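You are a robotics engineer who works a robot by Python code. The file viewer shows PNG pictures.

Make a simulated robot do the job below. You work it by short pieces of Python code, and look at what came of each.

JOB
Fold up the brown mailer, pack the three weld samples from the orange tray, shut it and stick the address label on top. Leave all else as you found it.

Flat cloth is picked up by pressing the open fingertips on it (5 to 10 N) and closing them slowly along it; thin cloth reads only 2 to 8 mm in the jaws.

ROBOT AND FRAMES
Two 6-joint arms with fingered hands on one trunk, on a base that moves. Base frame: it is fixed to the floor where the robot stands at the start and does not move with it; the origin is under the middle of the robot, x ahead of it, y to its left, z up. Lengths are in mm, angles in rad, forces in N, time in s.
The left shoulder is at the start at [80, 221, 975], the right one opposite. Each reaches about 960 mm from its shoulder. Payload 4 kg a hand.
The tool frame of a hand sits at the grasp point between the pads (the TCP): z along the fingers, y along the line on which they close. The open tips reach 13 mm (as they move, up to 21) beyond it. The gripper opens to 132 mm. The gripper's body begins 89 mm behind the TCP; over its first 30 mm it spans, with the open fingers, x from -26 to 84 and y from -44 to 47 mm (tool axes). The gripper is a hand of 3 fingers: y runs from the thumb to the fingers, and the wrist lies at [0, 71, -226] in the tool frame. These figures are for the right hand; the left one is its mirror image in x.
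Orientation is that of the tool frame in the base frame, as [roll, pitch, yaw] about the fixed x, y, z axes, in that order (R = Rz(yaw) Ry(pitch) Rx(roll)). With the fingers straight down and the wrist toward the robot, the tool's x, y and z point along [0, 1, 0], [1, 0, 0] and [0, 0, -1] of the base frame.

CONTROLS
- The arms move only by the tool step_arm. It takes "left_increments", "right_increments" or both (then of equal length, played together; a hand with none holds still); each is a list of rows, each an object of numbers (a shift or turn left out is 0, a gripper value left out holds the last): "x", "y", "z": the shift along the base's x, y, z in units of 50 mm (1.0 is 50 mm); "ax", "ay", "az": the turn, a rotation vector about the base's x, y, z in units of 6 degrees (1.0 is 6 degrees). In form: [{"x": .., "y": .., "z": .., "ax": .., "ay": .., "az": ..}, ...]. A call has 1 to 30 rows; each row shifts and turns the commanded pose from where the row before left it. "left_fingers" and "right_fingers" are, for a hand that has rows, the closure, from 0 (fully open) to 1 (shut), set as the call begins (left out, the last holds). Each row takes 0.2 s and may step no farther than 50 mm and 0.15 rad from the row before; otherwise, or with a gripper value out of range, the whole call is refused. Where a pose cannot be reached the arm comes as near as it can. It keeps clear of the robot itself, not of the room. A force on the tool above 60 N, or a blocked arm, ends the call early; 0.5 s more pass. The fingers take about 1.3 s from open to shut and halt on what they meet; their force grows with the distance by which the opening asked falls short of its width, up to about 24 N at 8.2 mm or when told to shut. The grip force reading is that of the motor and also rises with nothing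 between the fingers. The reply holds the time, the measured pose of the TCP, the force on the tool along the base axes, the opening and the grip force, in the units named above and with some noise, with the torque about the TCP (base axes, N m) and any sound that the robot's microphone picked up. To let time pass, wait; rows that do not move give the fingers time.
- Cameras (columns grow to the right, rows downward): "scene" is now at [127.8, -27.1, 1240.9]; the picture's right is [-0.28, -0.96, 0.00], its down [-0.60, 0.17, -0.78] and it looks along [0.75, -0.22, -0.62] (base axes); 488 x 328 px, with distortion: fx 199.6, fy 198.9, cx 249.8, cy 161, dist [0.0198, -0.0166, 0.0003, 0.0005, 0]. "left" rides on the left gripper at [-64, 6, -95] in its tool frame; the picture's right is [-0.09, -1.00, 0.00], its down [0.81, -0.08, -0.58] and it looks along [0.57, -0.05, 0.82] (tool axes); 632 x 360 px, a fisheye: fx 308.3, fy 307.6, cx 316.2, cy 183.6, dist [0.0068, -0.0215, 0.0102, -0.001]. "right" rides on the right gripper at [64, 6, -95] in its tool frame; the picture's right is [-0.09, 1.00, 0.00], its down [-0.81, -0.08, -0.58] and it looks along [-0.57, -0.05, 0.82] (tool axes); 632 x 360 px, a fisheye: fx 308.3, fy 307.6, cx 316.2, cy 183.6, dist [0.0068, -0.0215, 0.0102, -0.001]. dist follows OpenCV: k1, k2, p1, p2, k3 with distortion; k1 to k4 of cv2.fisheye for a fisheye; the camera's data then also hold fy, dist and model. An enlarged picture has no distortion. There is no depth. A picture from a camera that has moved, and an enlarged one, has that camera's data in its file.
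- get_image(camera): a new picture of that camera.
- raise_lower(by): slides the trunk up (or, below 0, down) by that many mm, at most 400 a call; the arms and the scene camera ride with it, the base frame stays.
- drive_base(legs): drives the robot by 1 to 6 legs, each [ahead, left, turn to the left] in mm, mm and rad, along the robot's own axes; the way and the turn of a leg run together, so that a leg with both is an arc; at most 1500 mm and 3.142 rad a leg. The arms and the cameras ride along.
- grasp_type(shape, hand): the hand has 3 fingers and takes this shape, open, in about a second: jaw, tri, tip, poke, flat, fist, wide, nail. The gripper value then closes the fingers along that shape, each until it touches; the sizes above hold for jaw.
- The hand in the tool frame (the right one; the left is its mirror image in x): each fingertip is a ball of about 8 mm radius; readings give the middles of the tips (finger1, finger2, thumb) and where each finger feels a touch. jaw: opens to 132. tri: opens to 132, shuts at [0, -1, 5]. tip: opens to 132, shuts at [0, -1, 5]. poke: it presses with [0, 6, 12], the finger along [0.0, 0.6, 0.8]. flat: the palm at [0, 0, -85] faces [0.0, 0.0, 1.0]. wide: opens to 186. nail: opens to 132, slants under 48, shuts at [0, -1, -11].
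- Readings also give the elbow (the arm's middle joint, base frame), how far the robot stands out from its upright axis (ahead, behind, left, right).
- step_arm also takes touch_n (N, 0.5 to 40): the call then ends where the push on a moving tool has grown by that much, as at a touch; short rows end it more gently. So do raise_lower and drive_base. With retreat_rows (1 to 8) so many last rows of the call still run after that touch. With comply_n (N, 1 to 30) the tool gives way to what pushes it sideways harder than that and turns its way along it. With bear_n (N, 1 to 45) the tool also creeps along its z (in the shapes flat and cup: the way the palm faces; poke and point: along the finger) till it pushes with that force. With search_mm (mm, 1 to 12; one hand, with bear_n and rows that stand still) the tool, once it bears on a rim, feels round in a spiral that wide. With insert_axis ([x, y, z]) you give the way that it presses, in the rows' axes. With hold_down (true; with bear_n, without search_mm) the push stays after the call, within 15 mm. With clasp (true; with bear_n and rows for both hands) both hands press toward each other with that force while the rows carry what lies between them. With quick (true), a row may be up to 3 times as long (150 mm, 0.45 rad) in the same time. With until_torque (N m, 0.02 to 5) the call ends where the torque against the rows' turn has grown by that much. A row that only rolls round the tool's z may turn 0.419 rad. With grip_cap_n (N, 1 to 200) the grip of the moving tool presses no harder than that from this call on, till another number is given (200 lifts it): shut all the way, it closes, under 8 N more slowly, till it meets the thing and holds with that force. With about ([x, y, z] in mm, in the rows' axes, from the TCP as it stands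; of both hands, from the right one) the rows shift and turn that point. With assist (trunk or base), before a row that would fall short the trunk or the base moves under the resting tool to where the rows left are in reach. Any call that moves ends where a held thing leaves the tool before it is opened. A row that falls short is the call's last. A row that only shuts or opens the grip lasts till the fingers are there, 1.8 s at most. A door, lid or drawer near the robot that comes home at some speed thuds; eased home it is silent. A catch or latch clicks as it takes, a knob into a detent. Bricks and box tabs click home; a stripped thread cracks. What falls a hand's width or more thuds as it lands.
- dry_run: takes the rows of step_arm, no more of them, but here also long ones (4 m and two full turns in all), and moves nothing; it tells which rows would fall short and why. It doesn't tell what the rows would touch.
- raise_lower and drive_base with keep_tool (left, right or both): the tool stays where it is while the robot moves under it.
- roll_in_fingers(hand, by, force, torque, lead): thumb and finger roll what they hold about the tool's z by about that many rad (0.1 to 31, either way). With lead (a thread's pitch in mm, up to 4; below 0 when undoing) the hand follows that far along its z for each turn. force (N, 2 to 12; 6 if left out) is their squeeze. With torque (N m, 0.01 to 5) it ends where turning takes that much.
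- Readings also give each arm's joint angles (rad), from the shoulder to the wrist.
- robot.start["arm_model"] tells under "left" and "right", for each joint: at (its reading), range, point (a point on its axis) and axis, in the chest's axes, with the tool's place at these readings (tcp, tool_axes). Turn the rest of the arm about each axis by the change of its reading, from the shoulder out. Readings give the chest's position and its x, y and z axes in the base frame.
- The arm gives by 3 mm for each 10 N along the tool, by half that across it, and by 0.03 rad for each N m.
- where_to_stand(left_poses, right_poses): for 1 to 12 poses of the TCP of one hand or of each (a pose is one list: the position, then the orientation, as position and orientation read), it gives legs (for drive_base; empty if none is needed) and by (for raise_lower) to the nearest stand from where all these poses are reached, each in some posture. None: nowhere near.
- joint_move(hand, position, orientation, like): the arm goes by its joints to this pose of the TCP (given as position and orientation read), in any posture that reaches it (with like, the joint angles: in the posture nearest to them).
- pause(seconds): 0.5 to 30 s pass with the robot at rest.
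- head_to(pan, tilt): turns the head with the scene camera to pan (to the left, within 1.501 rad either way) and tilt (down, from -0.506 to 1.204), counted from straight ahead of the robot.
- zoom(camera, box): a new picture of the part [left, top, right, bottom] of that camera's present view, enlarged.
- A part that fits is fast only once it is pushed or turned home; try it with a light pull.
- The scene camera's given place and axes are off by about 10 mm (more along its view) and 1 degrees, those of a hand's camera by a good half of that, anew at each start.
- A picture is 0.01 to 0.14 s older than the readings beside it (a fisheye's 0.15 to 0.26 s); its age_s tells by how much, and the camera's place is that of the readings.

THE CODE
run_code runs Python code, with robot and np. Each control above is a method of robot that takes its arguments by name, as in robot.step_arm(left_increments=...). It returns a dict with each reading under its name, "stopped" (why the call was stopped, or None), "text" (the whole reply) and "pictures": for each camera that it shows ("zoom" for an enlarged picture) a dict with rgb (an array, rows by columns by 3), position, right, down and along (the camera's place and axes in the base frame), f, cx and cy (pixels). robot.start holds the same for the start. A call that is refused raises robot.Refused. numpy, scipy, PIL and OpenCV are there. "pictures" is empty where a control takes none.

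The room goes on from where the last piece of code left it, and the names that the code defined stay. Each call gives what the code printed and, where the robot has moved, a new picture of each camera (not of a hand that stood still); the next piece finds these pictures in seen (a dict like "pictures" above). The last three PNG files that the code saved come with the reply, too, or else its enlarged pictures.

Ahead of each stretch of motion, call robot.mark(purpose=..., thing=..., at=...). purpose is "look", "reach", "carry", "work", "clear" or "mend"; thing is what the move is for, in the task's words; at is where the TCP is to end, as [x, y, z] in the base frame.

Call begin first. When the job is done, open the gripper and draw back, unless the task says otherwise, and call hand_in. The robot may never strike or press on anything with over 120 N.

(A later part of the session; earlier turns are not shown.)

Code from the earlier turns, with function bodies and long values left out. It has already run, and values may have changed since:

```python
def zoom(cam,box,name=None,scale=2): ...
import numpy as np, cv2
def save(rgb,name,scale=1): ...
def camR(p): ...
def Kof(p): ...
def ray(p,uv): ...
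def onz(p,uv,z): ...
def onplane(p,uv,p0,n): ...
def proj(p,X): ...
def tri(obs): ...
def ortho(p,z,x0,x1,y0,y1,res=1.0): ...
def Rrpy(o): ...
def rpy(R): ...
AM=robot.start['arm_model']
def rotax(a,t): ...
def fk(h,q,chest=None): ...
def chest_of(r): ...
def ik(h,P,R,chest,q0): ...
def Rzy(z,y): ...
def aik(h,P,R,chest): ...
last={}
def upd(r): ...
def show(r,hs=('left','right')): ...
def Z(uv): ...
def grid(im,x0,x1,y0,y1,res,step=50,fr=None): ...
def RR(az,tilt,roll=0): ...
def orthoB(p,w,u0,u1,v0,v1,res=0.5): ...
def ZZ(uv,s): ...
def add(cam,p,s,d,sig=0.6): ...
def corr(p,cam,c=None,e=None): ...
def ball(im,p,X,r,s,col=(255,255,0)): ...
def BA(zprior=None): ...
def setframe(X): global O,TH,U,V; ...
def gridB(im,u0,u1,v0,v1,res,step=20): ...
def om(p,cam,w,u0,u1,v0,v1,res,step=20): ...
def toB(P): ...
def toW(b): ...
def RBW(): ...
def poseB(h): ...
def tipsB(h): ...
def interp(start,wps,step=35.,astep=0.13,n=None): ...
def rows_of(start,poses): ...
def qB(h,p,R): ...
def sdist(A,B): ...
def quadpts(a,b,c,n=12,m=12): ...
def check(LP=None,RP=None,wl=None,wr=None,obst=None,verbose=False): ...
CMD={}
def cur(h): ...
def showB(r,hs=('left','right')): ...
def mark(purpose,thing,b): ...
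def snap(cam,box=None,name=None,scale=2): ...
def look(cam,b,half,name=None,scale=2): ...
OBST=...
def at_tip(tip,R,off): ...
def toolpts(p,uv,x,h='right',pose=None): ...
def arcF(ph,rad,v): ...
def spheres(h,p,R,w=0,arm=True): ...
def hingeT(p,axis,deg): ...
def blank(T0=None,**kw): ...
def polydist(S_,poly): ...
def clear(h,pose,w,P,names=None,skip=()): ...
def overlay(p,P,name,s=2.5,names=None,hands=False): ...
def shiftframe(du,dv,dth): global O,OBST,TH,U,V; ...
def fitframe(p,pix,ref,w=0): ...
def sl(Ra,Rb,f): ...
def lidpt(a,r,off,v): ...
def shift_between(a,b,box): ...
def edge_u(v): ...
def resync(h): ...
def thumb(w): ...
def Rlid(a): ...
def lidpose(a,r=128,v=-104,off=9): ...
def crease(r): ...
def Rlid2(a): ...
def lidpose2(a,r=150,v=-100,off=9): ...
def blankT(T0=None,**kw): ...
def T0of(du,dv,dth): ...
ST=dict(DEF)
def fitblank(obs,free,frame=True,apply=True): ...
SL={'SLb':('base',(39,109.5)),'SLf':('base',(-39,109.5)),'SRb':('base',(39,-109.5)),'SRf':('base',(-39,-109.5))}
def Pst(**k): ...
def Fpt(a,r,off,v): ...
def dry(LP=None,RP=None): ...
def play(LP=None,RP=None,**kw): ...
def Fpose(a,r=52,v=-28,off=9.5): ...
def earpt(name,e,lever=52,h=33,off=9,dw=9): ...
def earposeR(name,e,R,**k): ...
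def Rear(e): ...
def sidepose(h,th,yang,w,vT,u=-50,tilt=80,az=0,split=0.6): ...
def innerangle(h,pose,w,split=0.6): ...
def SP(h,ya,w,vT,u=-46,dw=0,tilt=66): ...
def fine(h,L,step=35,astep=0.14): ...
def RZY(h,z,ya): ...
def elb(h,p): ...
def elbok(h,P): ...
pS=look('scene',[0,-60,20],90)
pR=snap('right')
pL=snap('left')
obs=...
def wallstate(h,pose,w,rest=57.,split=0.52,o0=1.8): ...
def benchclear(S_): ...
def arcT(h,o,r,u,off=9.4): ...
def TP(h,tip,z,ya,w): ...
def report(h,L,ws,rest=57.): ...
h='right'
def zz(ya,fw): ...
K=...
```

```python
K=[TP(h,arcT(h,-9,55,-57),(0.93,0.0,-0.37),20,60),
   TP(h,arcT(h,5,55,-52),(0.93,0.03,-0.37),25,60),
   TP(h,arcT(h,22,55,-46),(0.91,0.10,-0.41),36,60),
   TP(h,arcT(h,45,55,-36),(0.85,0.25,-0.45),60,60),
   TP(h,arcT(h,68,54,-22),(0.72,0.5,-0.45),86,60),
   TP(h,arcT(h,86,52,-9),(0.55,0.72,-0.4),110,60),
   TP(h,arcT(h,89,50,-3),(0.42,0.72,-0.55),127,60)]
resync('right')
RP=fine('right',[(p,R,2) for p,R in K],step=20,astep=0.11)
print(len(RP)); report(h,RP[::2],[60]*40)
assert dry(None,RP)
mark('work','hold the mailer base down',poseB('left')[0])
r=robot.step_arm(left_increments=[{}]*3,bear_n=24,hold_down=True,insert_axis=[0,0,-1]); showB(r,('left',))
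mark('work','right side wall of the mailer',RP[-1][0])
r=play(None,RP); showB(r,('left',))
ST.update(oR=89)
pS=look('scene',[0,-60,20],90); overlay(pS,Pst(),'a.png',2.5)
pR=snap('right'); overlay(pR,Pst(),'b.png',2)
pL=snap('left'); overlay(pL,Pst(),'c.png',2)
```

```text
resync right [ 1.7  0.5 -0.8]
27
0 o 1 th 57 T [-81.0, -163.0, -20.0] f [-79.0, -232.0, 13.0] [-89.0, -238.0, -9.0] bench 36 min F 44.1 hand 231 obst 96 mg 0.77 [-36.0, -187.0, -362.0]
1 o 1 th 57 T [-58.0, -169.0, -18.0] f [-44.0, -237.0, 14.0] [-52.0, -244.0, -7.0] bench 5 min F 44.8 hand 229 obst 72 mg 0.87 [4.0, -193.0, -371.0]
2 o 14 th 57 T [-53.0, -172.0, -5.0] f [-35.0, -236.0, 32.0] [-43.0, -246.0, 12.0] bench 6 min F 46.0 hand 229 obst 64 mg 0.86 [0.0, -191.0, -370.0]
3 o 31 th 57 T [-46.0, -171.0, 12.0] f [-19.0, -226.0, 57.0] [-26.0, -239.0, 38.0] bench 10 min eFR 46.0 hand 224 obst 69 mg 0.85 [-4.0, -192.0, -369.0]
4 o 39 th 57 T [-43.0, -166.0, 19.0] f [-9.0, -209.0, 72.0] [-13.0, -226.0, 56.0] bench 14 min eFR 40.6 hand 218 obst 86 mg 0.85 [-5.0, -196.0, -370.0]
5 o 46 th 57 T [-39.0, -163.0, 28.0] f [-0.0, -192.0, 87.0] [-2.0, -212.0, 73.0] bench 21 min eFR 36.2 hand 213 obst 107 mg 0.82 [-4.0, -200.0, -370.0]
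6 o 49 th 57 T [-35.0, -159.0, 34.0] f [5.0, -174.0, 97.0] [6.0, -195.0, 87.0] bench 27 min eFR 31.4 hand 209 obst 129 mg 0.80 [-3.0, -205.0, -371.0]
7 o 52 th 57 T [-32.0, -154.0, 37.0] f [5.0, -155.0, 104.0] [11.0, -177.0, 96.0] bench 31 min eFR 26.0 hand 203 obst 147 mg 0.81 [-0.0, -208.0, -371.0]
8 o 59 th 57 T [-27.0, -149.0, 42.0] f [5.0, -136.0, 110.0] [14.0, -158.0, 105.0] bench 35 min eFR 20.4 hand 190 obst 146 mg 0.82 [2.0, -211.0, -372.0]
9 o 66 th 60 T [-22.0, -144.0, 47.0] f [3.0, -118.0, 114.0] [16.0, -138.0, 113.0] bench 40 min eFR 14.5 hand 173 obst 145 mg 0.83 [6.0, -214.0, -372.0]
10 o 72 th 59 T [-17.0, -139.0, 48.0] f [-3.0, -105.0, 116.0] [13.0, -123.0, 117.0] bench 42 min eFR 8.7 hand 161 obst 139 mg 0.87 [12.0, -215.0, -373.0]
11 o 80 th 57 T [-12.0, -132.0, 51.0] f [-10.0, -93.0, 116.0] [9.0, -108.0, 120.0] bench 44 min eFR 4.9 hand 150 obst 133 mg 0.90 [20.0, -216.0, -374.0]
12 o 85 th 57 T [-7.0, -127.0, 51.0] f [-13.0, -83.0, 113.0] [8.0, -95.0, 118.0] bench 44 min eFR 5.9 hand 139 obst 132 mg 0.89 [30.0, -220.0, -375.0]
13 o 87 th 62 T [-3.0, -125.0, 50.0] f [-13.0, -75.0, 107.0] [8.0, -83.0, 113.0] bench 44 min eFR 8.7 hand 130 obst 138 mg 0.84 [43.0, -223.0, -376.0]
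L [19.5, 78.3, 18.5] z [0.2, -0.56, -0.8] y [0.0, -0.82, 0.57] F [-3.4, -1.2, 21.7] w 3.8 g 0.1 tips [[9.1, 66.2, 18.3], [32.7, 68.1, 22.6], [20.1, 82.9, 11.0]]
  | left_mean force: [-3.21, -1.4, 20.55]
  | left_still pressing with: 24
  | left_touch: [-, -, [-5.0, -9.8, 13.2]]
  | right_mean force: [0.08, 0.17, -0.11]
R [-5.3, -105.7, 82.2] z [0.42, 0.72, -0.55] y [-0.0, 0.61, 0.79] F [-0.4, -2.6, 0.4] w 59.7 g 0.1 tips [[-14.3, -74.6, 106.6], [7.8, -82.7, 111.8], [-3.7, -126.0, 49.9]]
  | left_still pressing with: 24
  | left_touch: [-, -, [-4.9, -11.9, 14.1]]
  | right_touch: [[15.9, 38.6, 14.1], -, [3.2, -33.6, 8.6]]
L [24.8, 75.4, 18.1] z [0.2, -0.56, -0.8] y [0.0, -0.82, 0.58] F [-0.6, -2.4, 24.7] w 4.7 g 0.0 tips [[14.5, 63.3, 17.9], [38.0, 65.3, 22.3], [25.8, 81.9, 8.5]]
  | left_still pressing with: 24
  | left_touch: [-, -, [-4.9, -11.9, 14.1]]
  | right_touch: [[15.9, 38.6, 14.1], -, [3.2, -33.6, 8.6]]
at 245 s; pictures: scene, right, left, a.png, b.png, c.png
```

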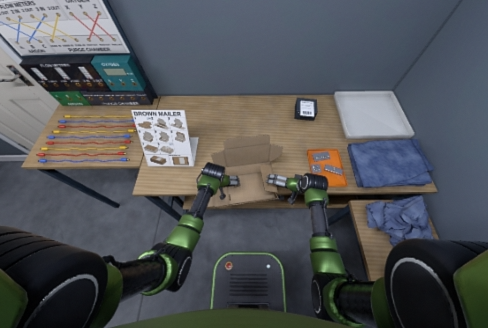

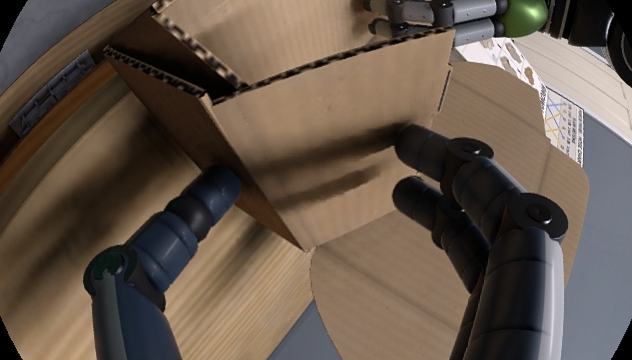

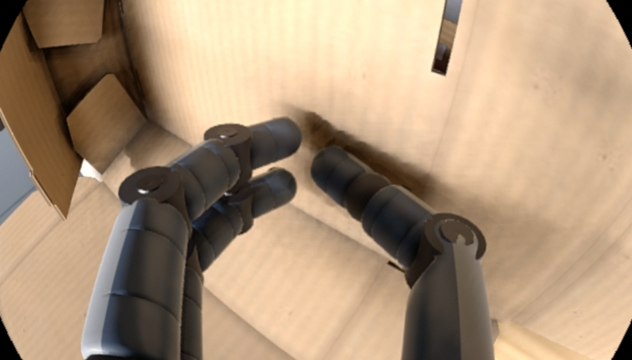

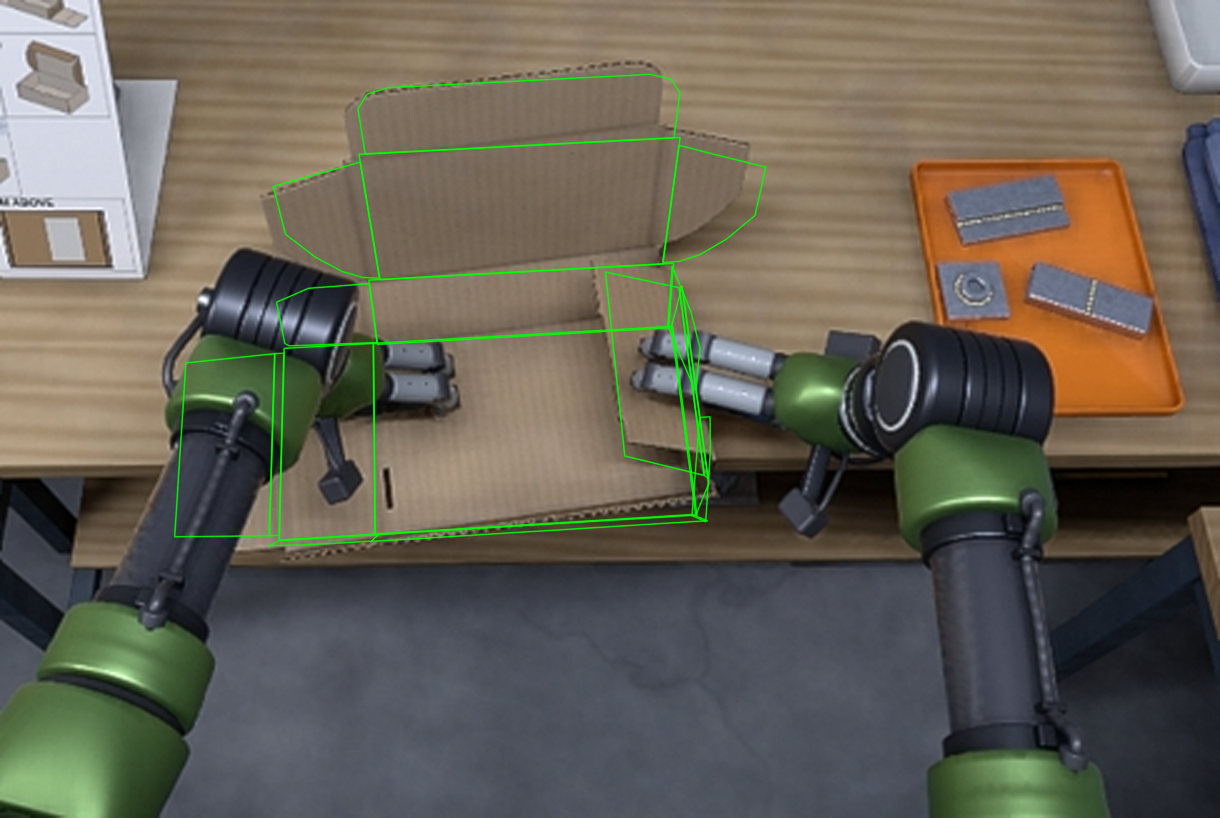

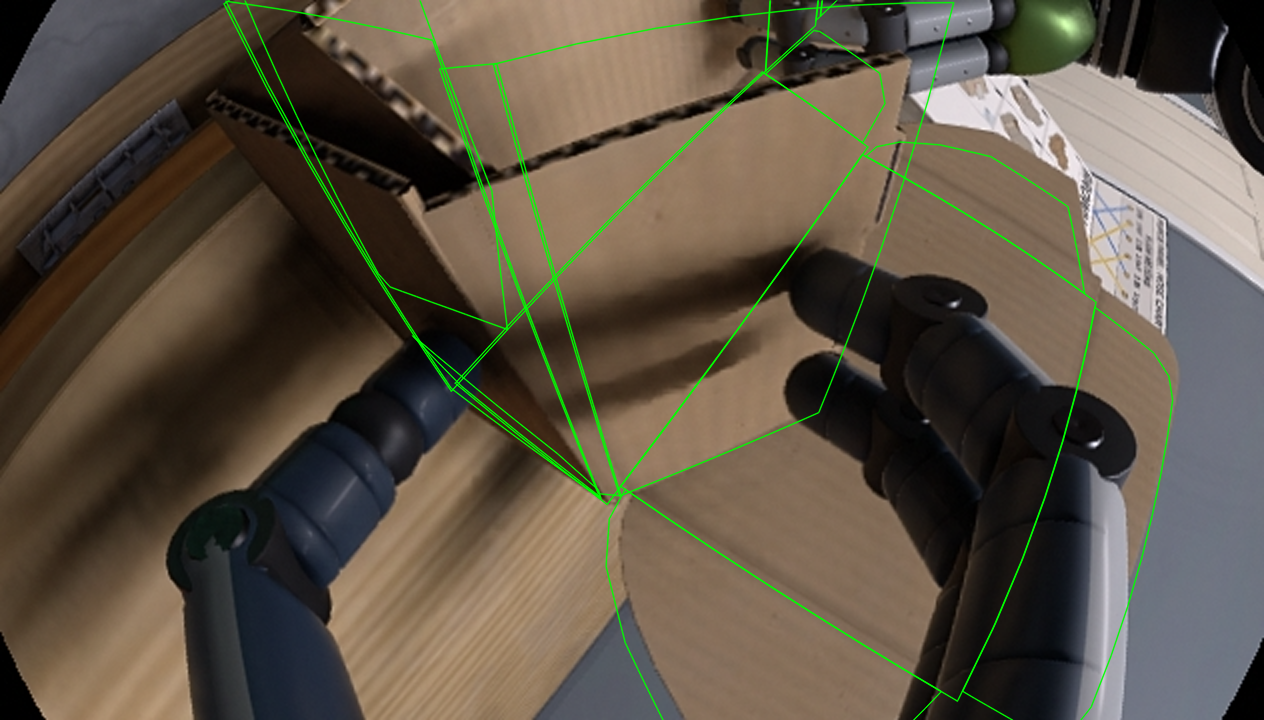

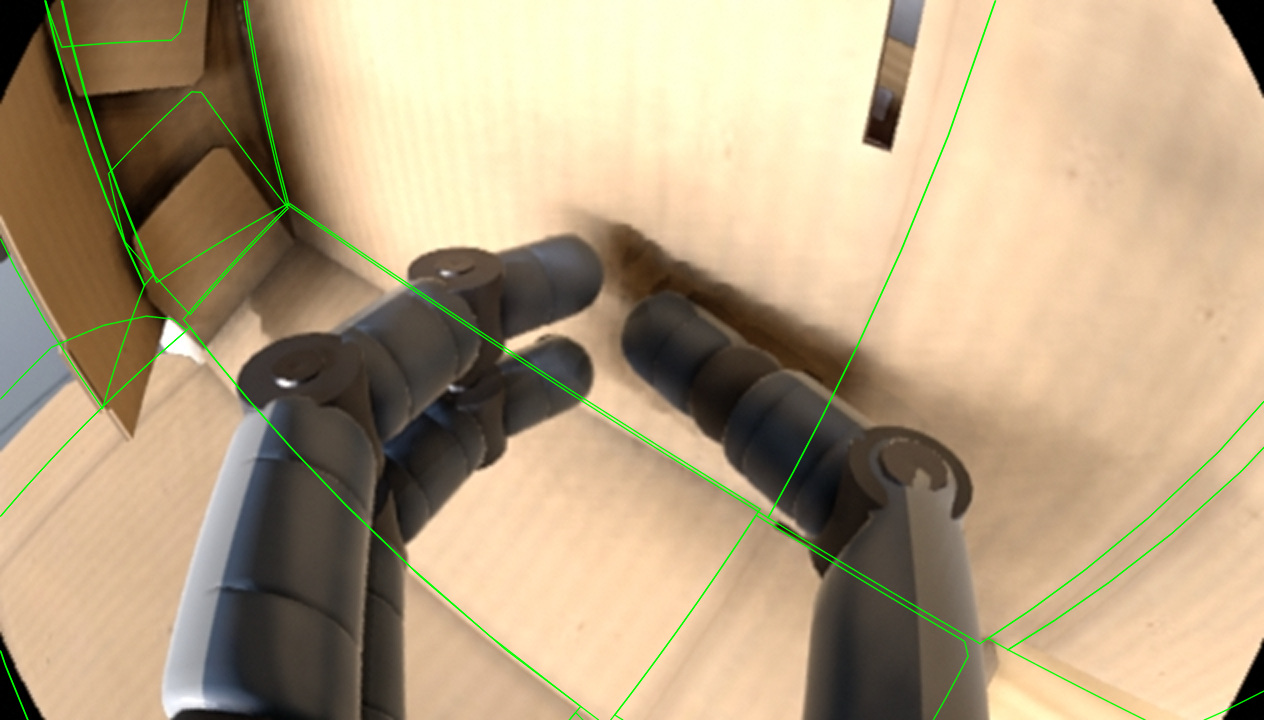

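```python
obs=[(pS,2.5,[('base',(-39,109.5),(389,488)),('lid',(288,104),(347,164)),('lid',(288,-104),(667,125)),('eFL',(-124,182),(285,557)),('iR',(67.5,-257),(594,262)),('iR',(-67.5,-257),(628,441))]),
(pR,2,[('oR',(-75,-115),(212,98)),('oR',(-75,-183),(410,188)),('oR',(75,-183),(610,500)),('iR',(-67.5,-257),(908,58))]),
(pL,2,[('base',(75,114),(780,528)),('base',(75,-113),(295,240)),('iR',(67.5,-257),(133,437))])]
fitblank(obs,['F','B','oR','iR'])
ST.update(eFR=90,eBR=90)
overlay(pS,Pst(),'a.png',2.5); overlay(pR,Pst(),'b.png',2);overlay(pL,Pst(),'c.png',2)
print(ST, edge_u(-165), edge_u(165), edge_u(0)); showB(last)
```

```text
frame [ 6.7 -2.3  4.9] {'F': 68.6, 'B': 73.2, 'oR': 89.7, 'iR': 31.4} resid mm [0.9, 1.0, 0.3, 0.2, 0.8, 0.5, 3.0, 1.9, 1.9, 0.9, 3.3, 3.3, 1.2]
{'F': 68.59166164259791, 'B': 73.1786960225057, 'lid': 12.418732657716333, 'tuck': 0, 'dL': -0.3493340860338101, 'dR': 5.233219322255534, 'eFL': 0, 'eFR': 90, 'eBL': -1.4316306235749023, 'eBR': 90, 'oL': 0, 'oR': 89.69359485278866, 'bL': 0, 'bR': 30, 'iL': 0, 'iR': 31.39925771207454} -55.077069596531786 -9.110645243178958 -32.09385741985537
L [24.7, 75.8, 18.1] z [0.15, -0.58, -0.8] y [-0.07, -0.81, 0.58] F [-0.8, -2.4, 24.7] w 4.7 g 0.0 tips [[13.3, 64.7, 17.9], [36.9, 64.7, 22.3], [26.1, 82.2, 8.5]]
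R [-20.7, -102.0, 82.2] z [0.48, 0.68, -0.55] y [0.05, 0.61, 0.79] F [-0.6, -2.5, 0.4] w 59.7 g 0.1 tips [[-27.1, -70.3, 106.6], [-5.7, -80.2, 111.8], [-20.8, -122.4, 49.9]]
  | left_still pressing with: 24
  | left_touch: [-, -, [-4.9, -11.9, 14.1]]
  | right_touch: [[15.9, 38.6, 14.1], -, [3.2, -33.6, 8.6]]
at 245 s; pictures: a.png, b.png, c.png
```

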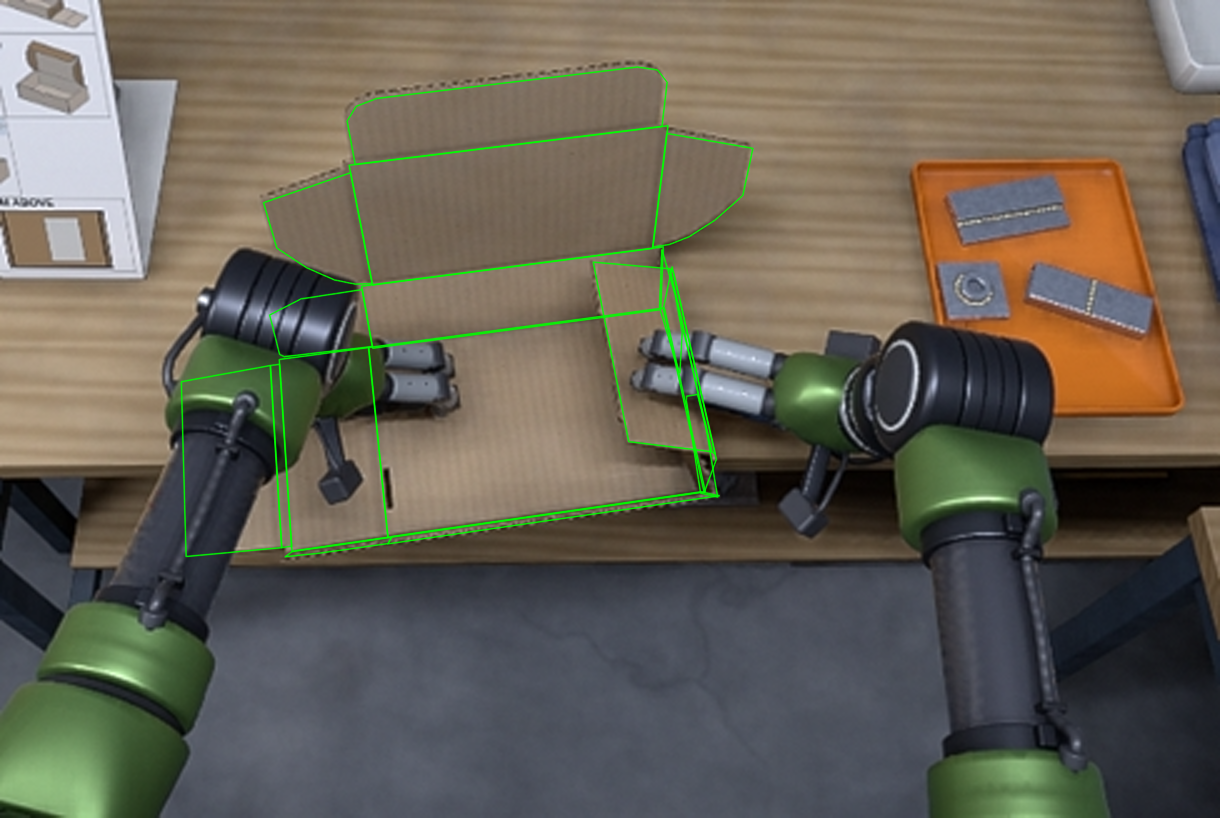

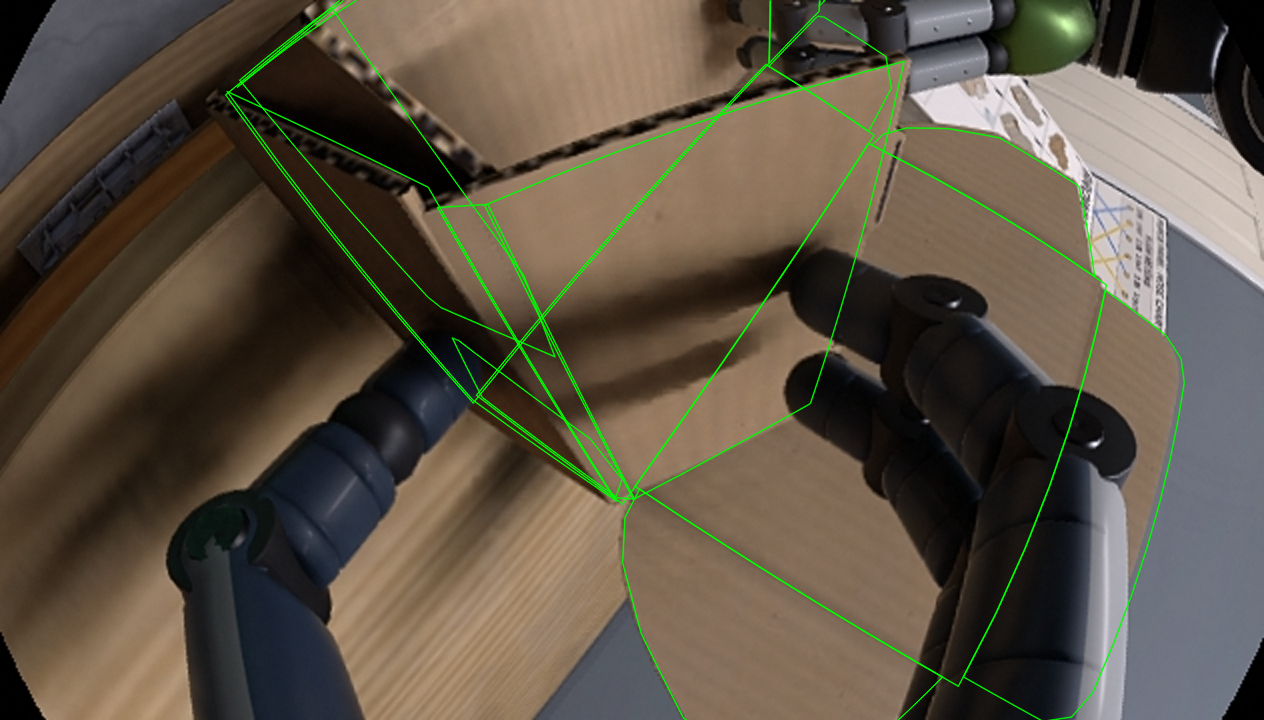

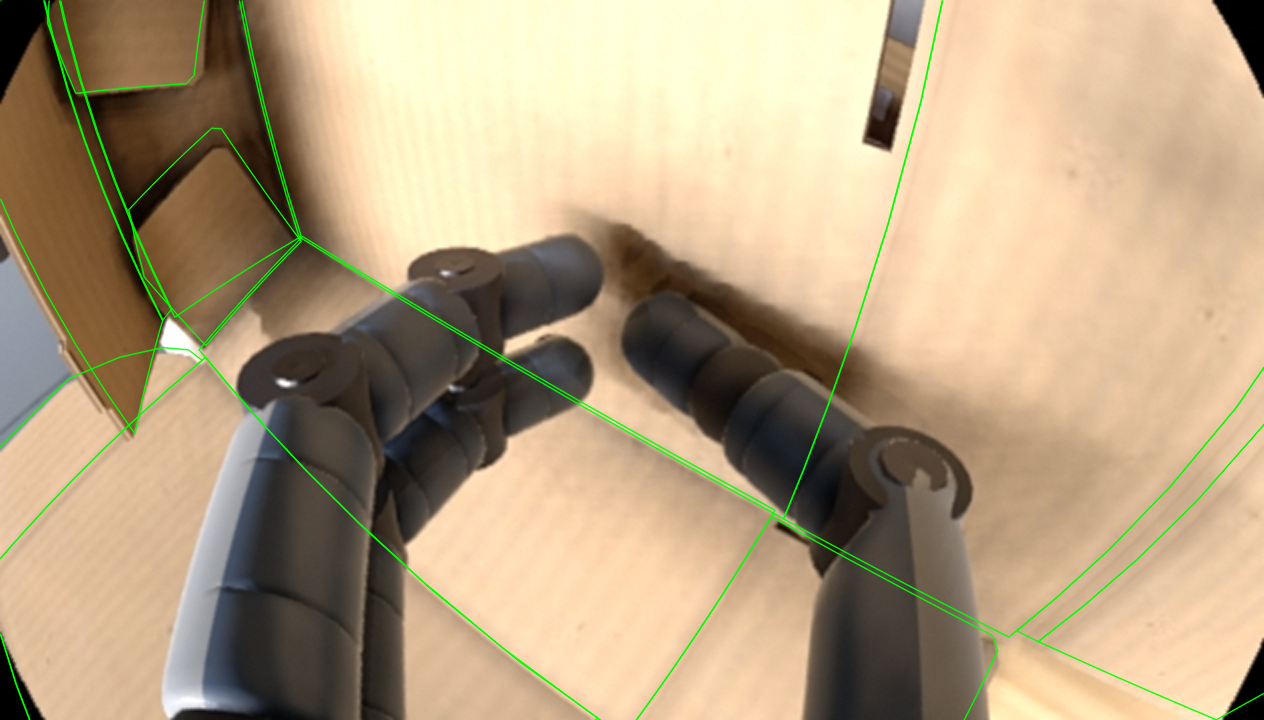

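```python
def IP(h,tip,ya,w,fw=0.2):
    a=np.radians(180-ya); k=np.sqrt(1-fw*fw); s=1 if h=='left' else -1
    return TP(h,[tip[0],s*tip[1],tip[2]],(fw,np.sin(a)*k,-np.cos(a)*k),ya,w)
K2=[(IP(h,(-19,123.3,48),141,60,0.33),60),(IP(h,(-18,123.5,46),153,60,0.25),60),(IP(h,(-17,123.5,41),164,48),48),(IP(h,(-17,123.5,35),171,37),37),(IP(h,(-17,123.5,29),177,23),23),(IP(h,(-17,123.5,25),180,8),8)]
report(h,[k for k,_ in K2],[w for _,w in K2])
print(elbok(h,[k for k,_ in K2]))
cl=lambda w:1-w/132.
RP=fine(h,[K2[0][0],K2[1][0]],astep=0.11); assert dry(None,RP+fine(h,[K2[-1][0]])[-1:])
mark('work','right inner wall of the mailer',K2[-1][0][0])
r=play(None,RP)
r=play(None,fine(h,[(*K2[2][0],3)]),rf=cl(48))
pR=snap('right'); ST.update(bR=58,iR=54); overlay(pR,Pst(),'b.png',2)
pL=snap('left'); overlay(pL,Pst(),'c.png',2)
```

```text
0 o 90 th 76 T [-19.0, -123.0, 49.0] f [-30.0, -61.0, 93.0] [-7.0, -66.0, 99.0] bench 43 min eFR 3.8 hand 119 obst 151 mg 0.73 [43.0, -230.0, -377.0]
1 o 90 th 92 T [-18.0, -123.0, 47.0] f [-29.0, -54.0, 78.0] [-6.0, -57.0, 83.0] bench 40 min eFR 3.7 hand 110 obst 160 mg 0.63 [60.0, -229.0, -376.0]
2 o 90 th 115 T [-17.0, -123.0, 42.0] f [-28.0, -61.0, 56.0] [-5.0, -62.0, 61.0] bench 35 min eFR 3.3 hand 111 obst 163 mg 0.56 [78.0, -224.0, -375.0]
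3 o 91 th 136 T [-17.0, -122.0, 36.0] f [-28.0, -70.0, 41.0] [-5.0, -71.0, 46.0] bench 29 min eFR 3.0 hand 90 obst 163 mg 0.54 [84.0, -221.0, -374.0]
4 o 92 th 159 T [-17.0, -122.0, 30.0] f [-28.0, -84.0, 29.0] [-5.0, -85.0, 34.0] bench 22 min eFR 2.7 hand 71 obst 161 mg 0.52 [91.0, -217.0, -373.0]
5 o 92 th 180 T [-17.0, -122.0, 26.0] f [-28.0, -99.0, 23.0] [-5.0, -99.0, 28.0] bench 16 min eFR 2.4 hand 66 obst 157 mg 0.52 [94.0, -216.0, -373.0]
True
R [-19.1, -92.5, 72.9] z [0.25, 0.46, -0.85] y [-0.01, 0.88, 0.47] F [0.0, -3.1, 13.1] w 61.1 g 0.0 tips [[-30.6, -52.6, 86.0], [-6.5, -58.1, 88.3], [-17.7, -124.9, 51.8]]
  | left_still pressing with: 24
  | left_touch: [-, -, [-5.1, -10.6, 13.3]]
  | right_touch: [[16.2, 42.4, 14.1], -, -]
R [-15.8, -93.6, 70.5] z [0.21, 0.32, -0.93] y [-0.01, 0.95, 0.32] F [-4.9, -3.4, 39.8] w 49.7 g 5.4 tips [[-27.3, -52.8, 79.5], [-3.7, -61.3, 79.3], [-15.1, -116.3, 60.7]]
  | left_still pressing with: 24
  | left_touch: [-, -, [-5.0, -12.4, 15.2]]
  | right_touch: [[15.8, 43.0, 11.0], [-6.5, 33.9, 12.4], [-0.4, -17.4, 5.3]]
at 248 s; pictures: scene, right, b.png, c.png
```

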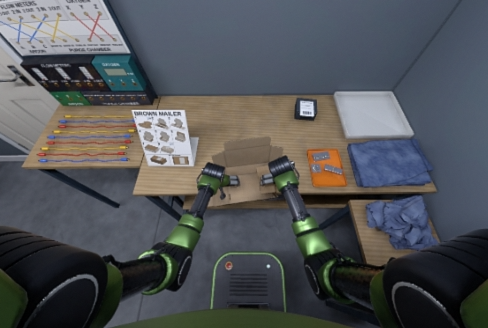

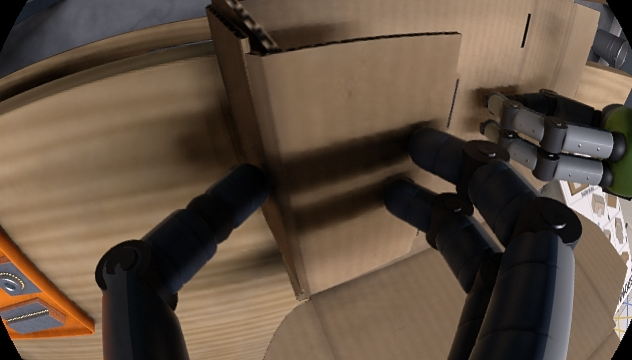

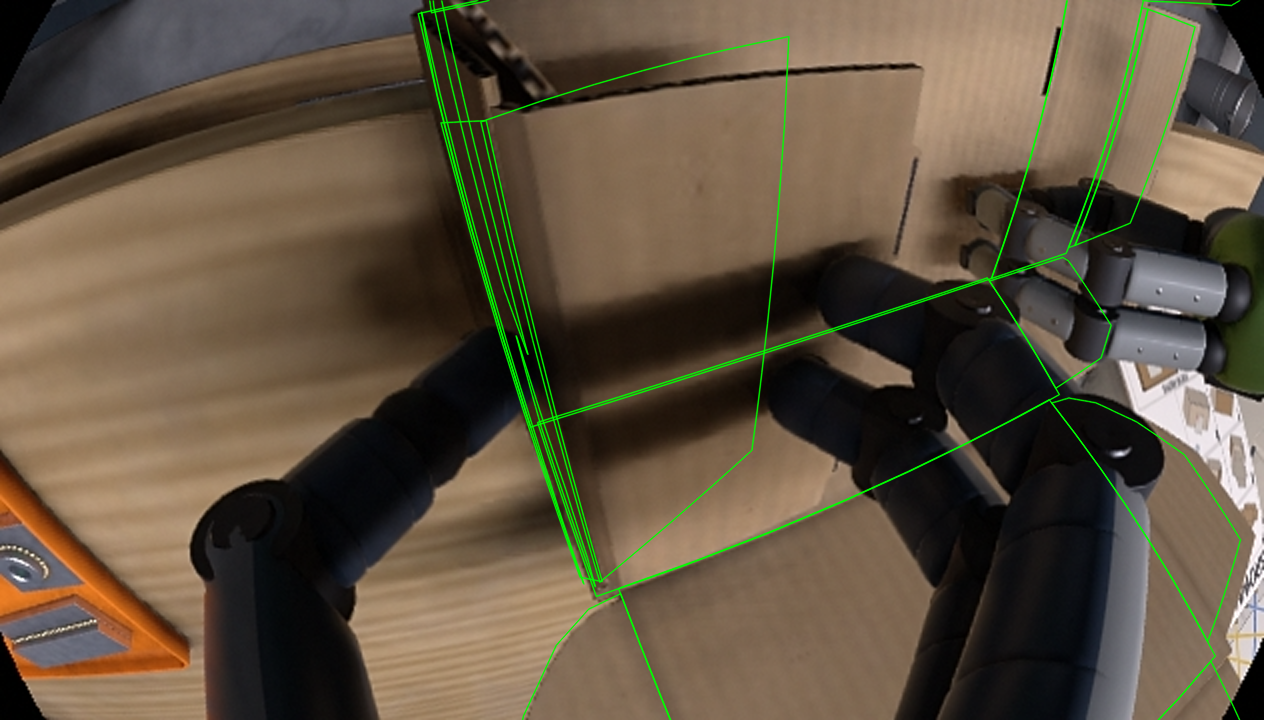

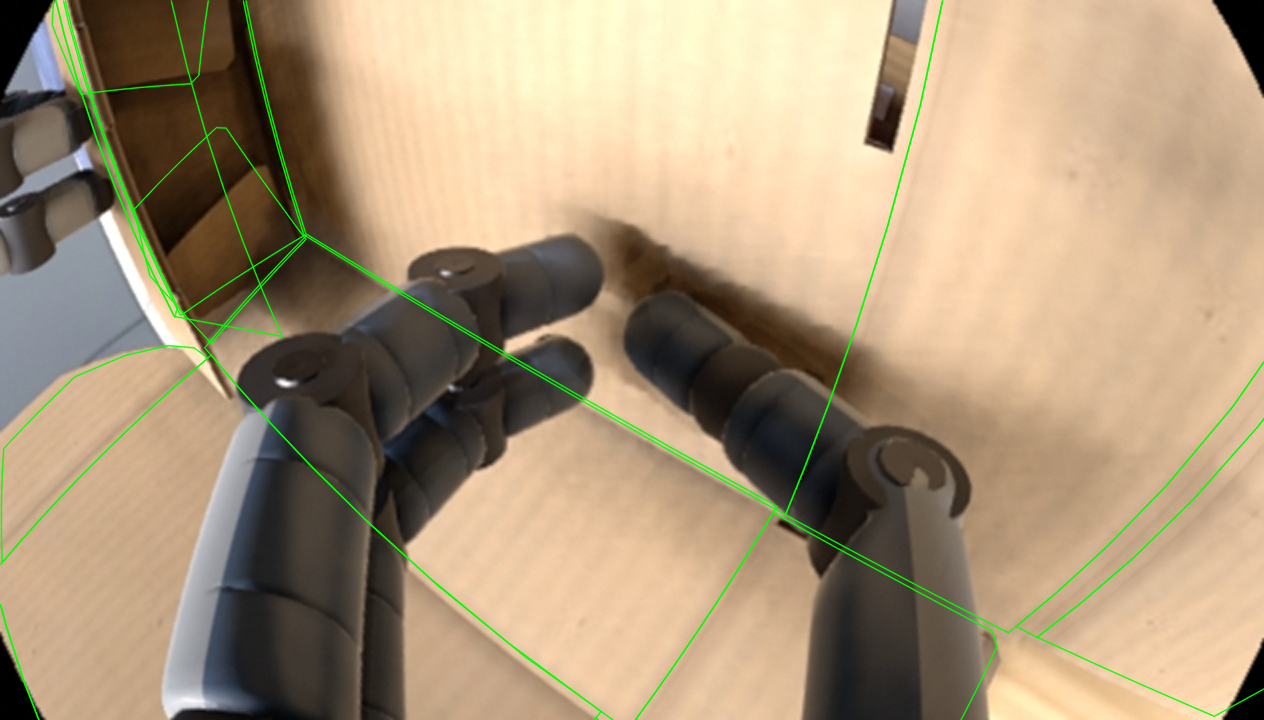

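```python
zL=snap('left',[0,0,210,210],'a.png',1.6)
zR=snap('right',[170,0,330,110],'b.png',1.6)
pS=look('scene',[0,-100,40],45,'c.png',2.5)
print(zL['rgb'].shape,zR['rgb'].shape)
```

```text
(632, 632, 3) (632, 632, 3)
at 248 s; pictures: a.png, b.png, c.png
```

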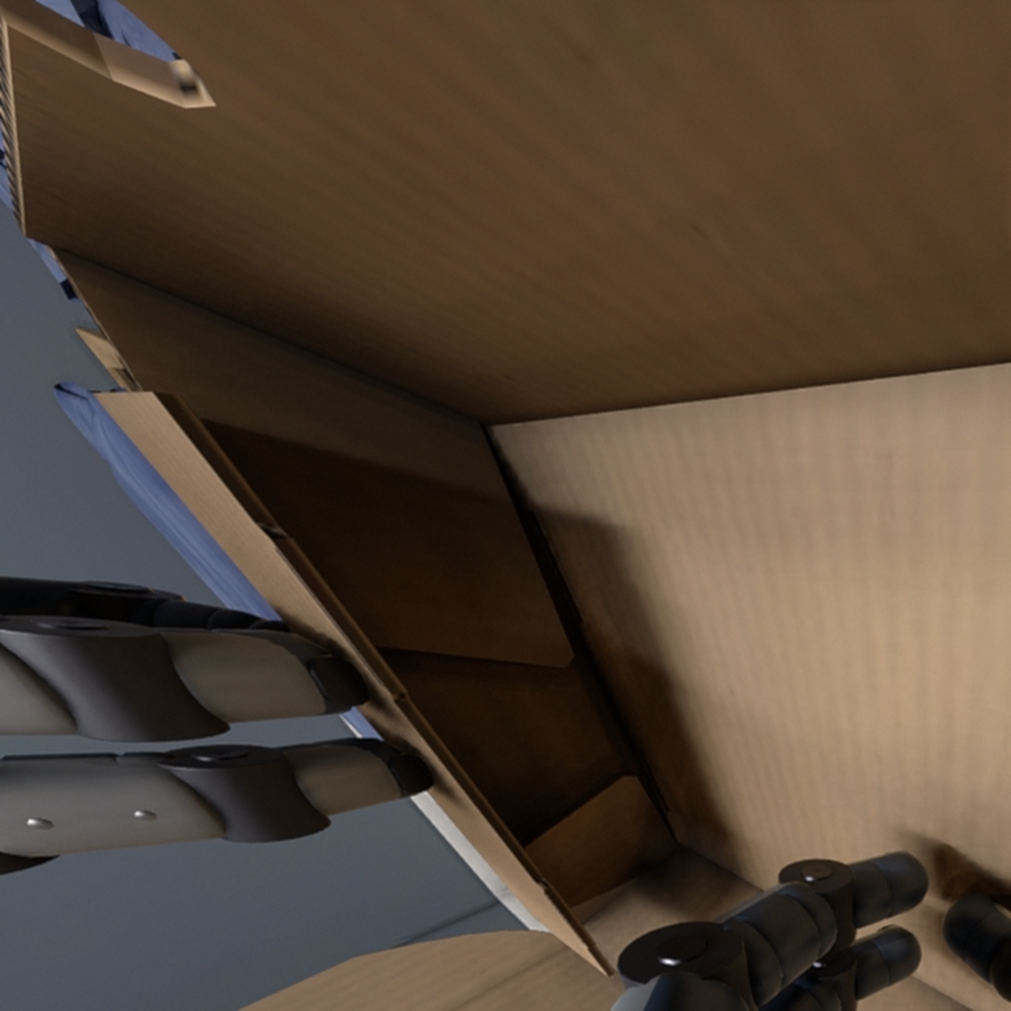

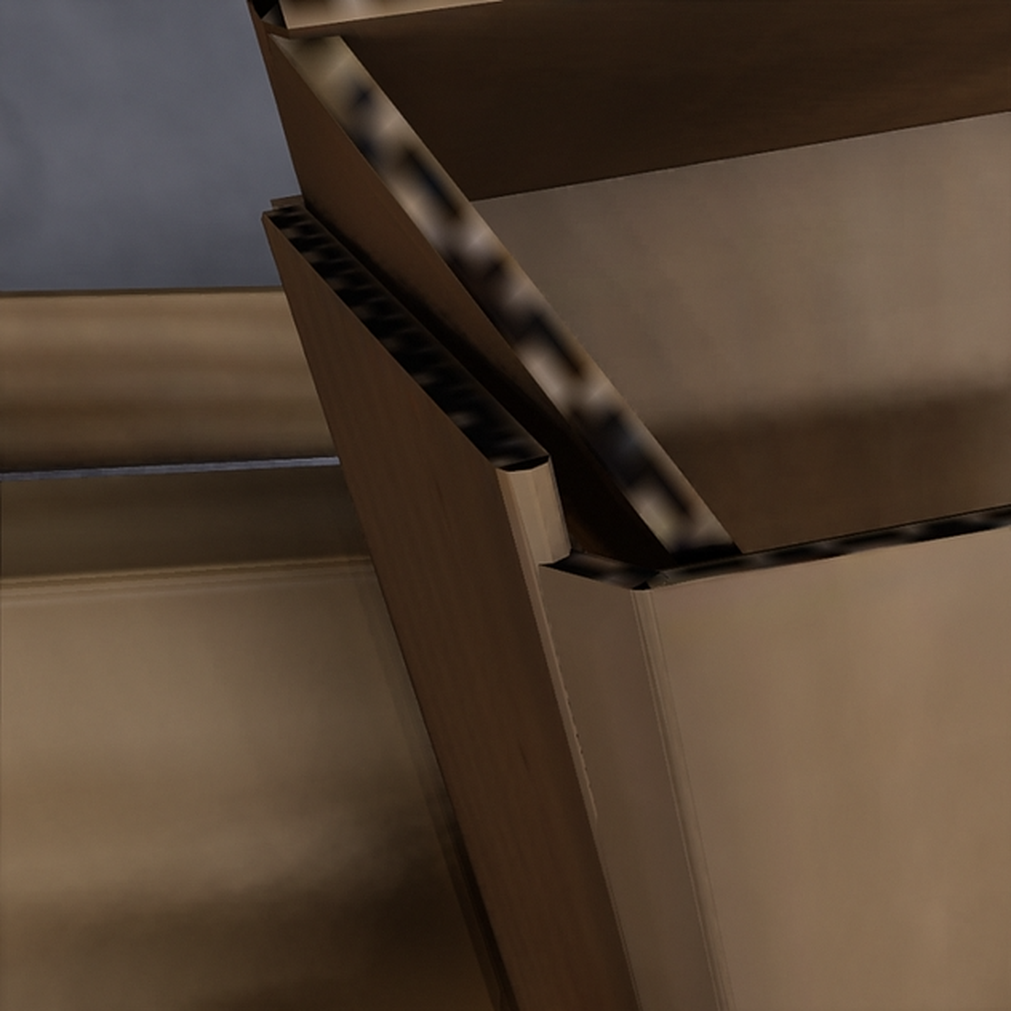

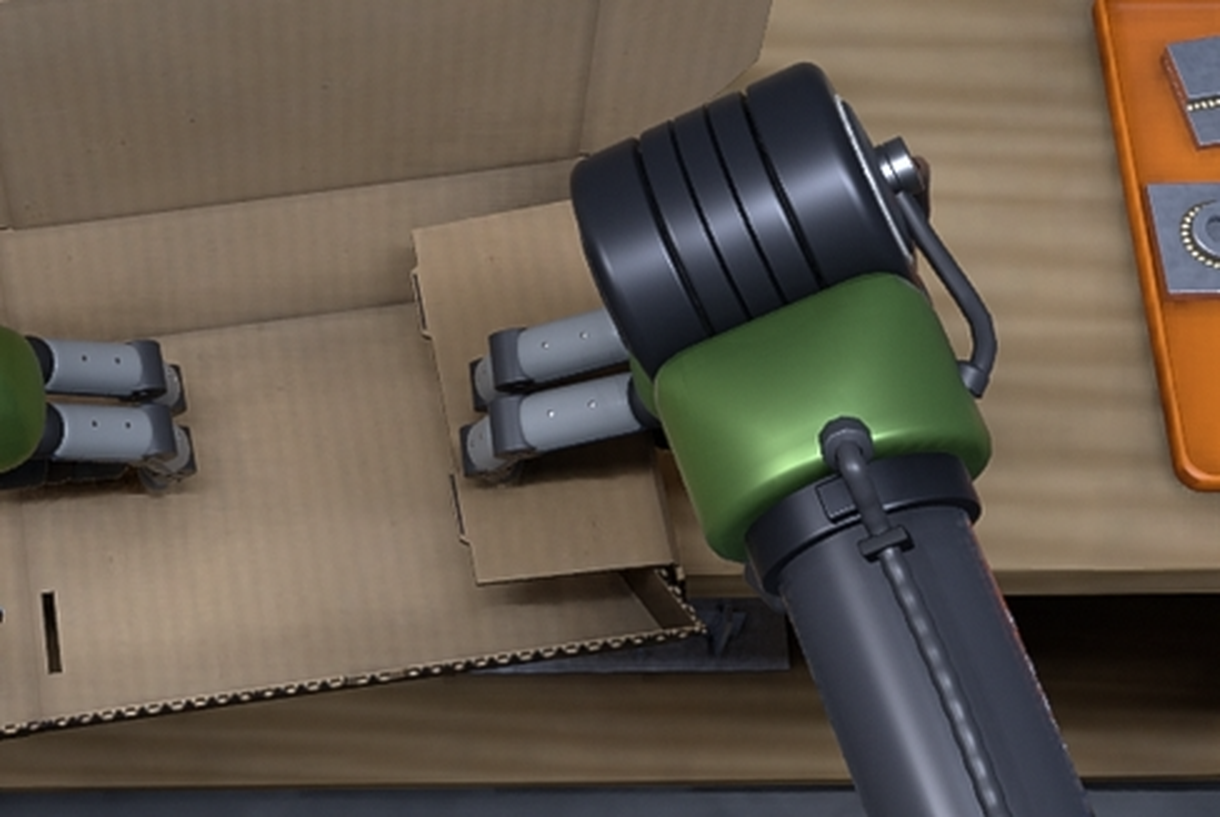

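```python
ST.update(bR=50,iR=40,eFR=112,eBR=110)
obs=[(zR,1.6,[('eFR',(-139.5,-113),(305,37)),('oR',(-75,-183),(522,465)),('oR',(-75,-115),(283,212)),('bR',(-71,-190),(650,580))]),
(zL,1.6,[('eFR',(-78,-181),(572,664)),('base',(-75,-113),(488,426)),('eBR',(78,-181),(630,777)),('F',(-142,-112),(25,236)),('iR',(-67.5,-257),(160,393)),('iR',(67.5,-257),(610,972)),('base',(75,-113),(677,842))]),
(pS,2.5,[('F',(-142,-112),(700,632)),('iR',(-67.5,-257),(478,582)),('iR',(67.5,-257),(414,231)),('base',(-39,109.5),(52,632)),('B',(143,-104),(588,156))])]
fitblank(obs,['F','B','oR','bR','iR','eFR','eBR'])
overlay(zL,Pst(),'a.png',1.6); overlay(zR,Pst(),'b.png',1.6);overlay(pS,Pst(),'c.png',2.5)
print(Pst()['eFR'].round(1)); print(Pst()['eBR'].round(1)); print(Pst()['iR'].round(1))
```

```text
frame [-0.8 -0.8 -0.2] {'F': 74.9, 'B': 70.2, 'oR': 96.7, 'bR': 27.6, 'iR': 55.0, 'eFR': 110.0, 'eBR': 122.1} resid mm [0.6, 0.4, 2.1, 0.5, 2.8, 7.3, 1.3, 9.8, 0.9, 0.7, 4.5, 3.5, 0.7, 0.7, 1.9, 4.7]
[[ -75.8 -111.2    1.1]
 [ -15.   -88.3   17.5]
 [ -13.1  -87.3   21.1]
 [ -24.5  -87.3   63.6]
 [ -50.6  -95.8   70. ]
 [ -92.1 -111.2   61.4]]
[[  76.1 -111.3    0.9]
 [  22.7  -75.7   20.2]
 [  21.3  -74.1   23.9]
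 [  36.2  -74.1   65.3]
 [  60.6  -87.4   70.3]
 [  97.3 -111.3   59.7]]
[[ -71.  -103.1   71.7]
 [ -67.5  -36.1   72.6]
 [  67.5  -36.1   72.6]
 [  71.  -103.1   71.7]]
at 248 s; pictures: a.png, b.png, c.png
```

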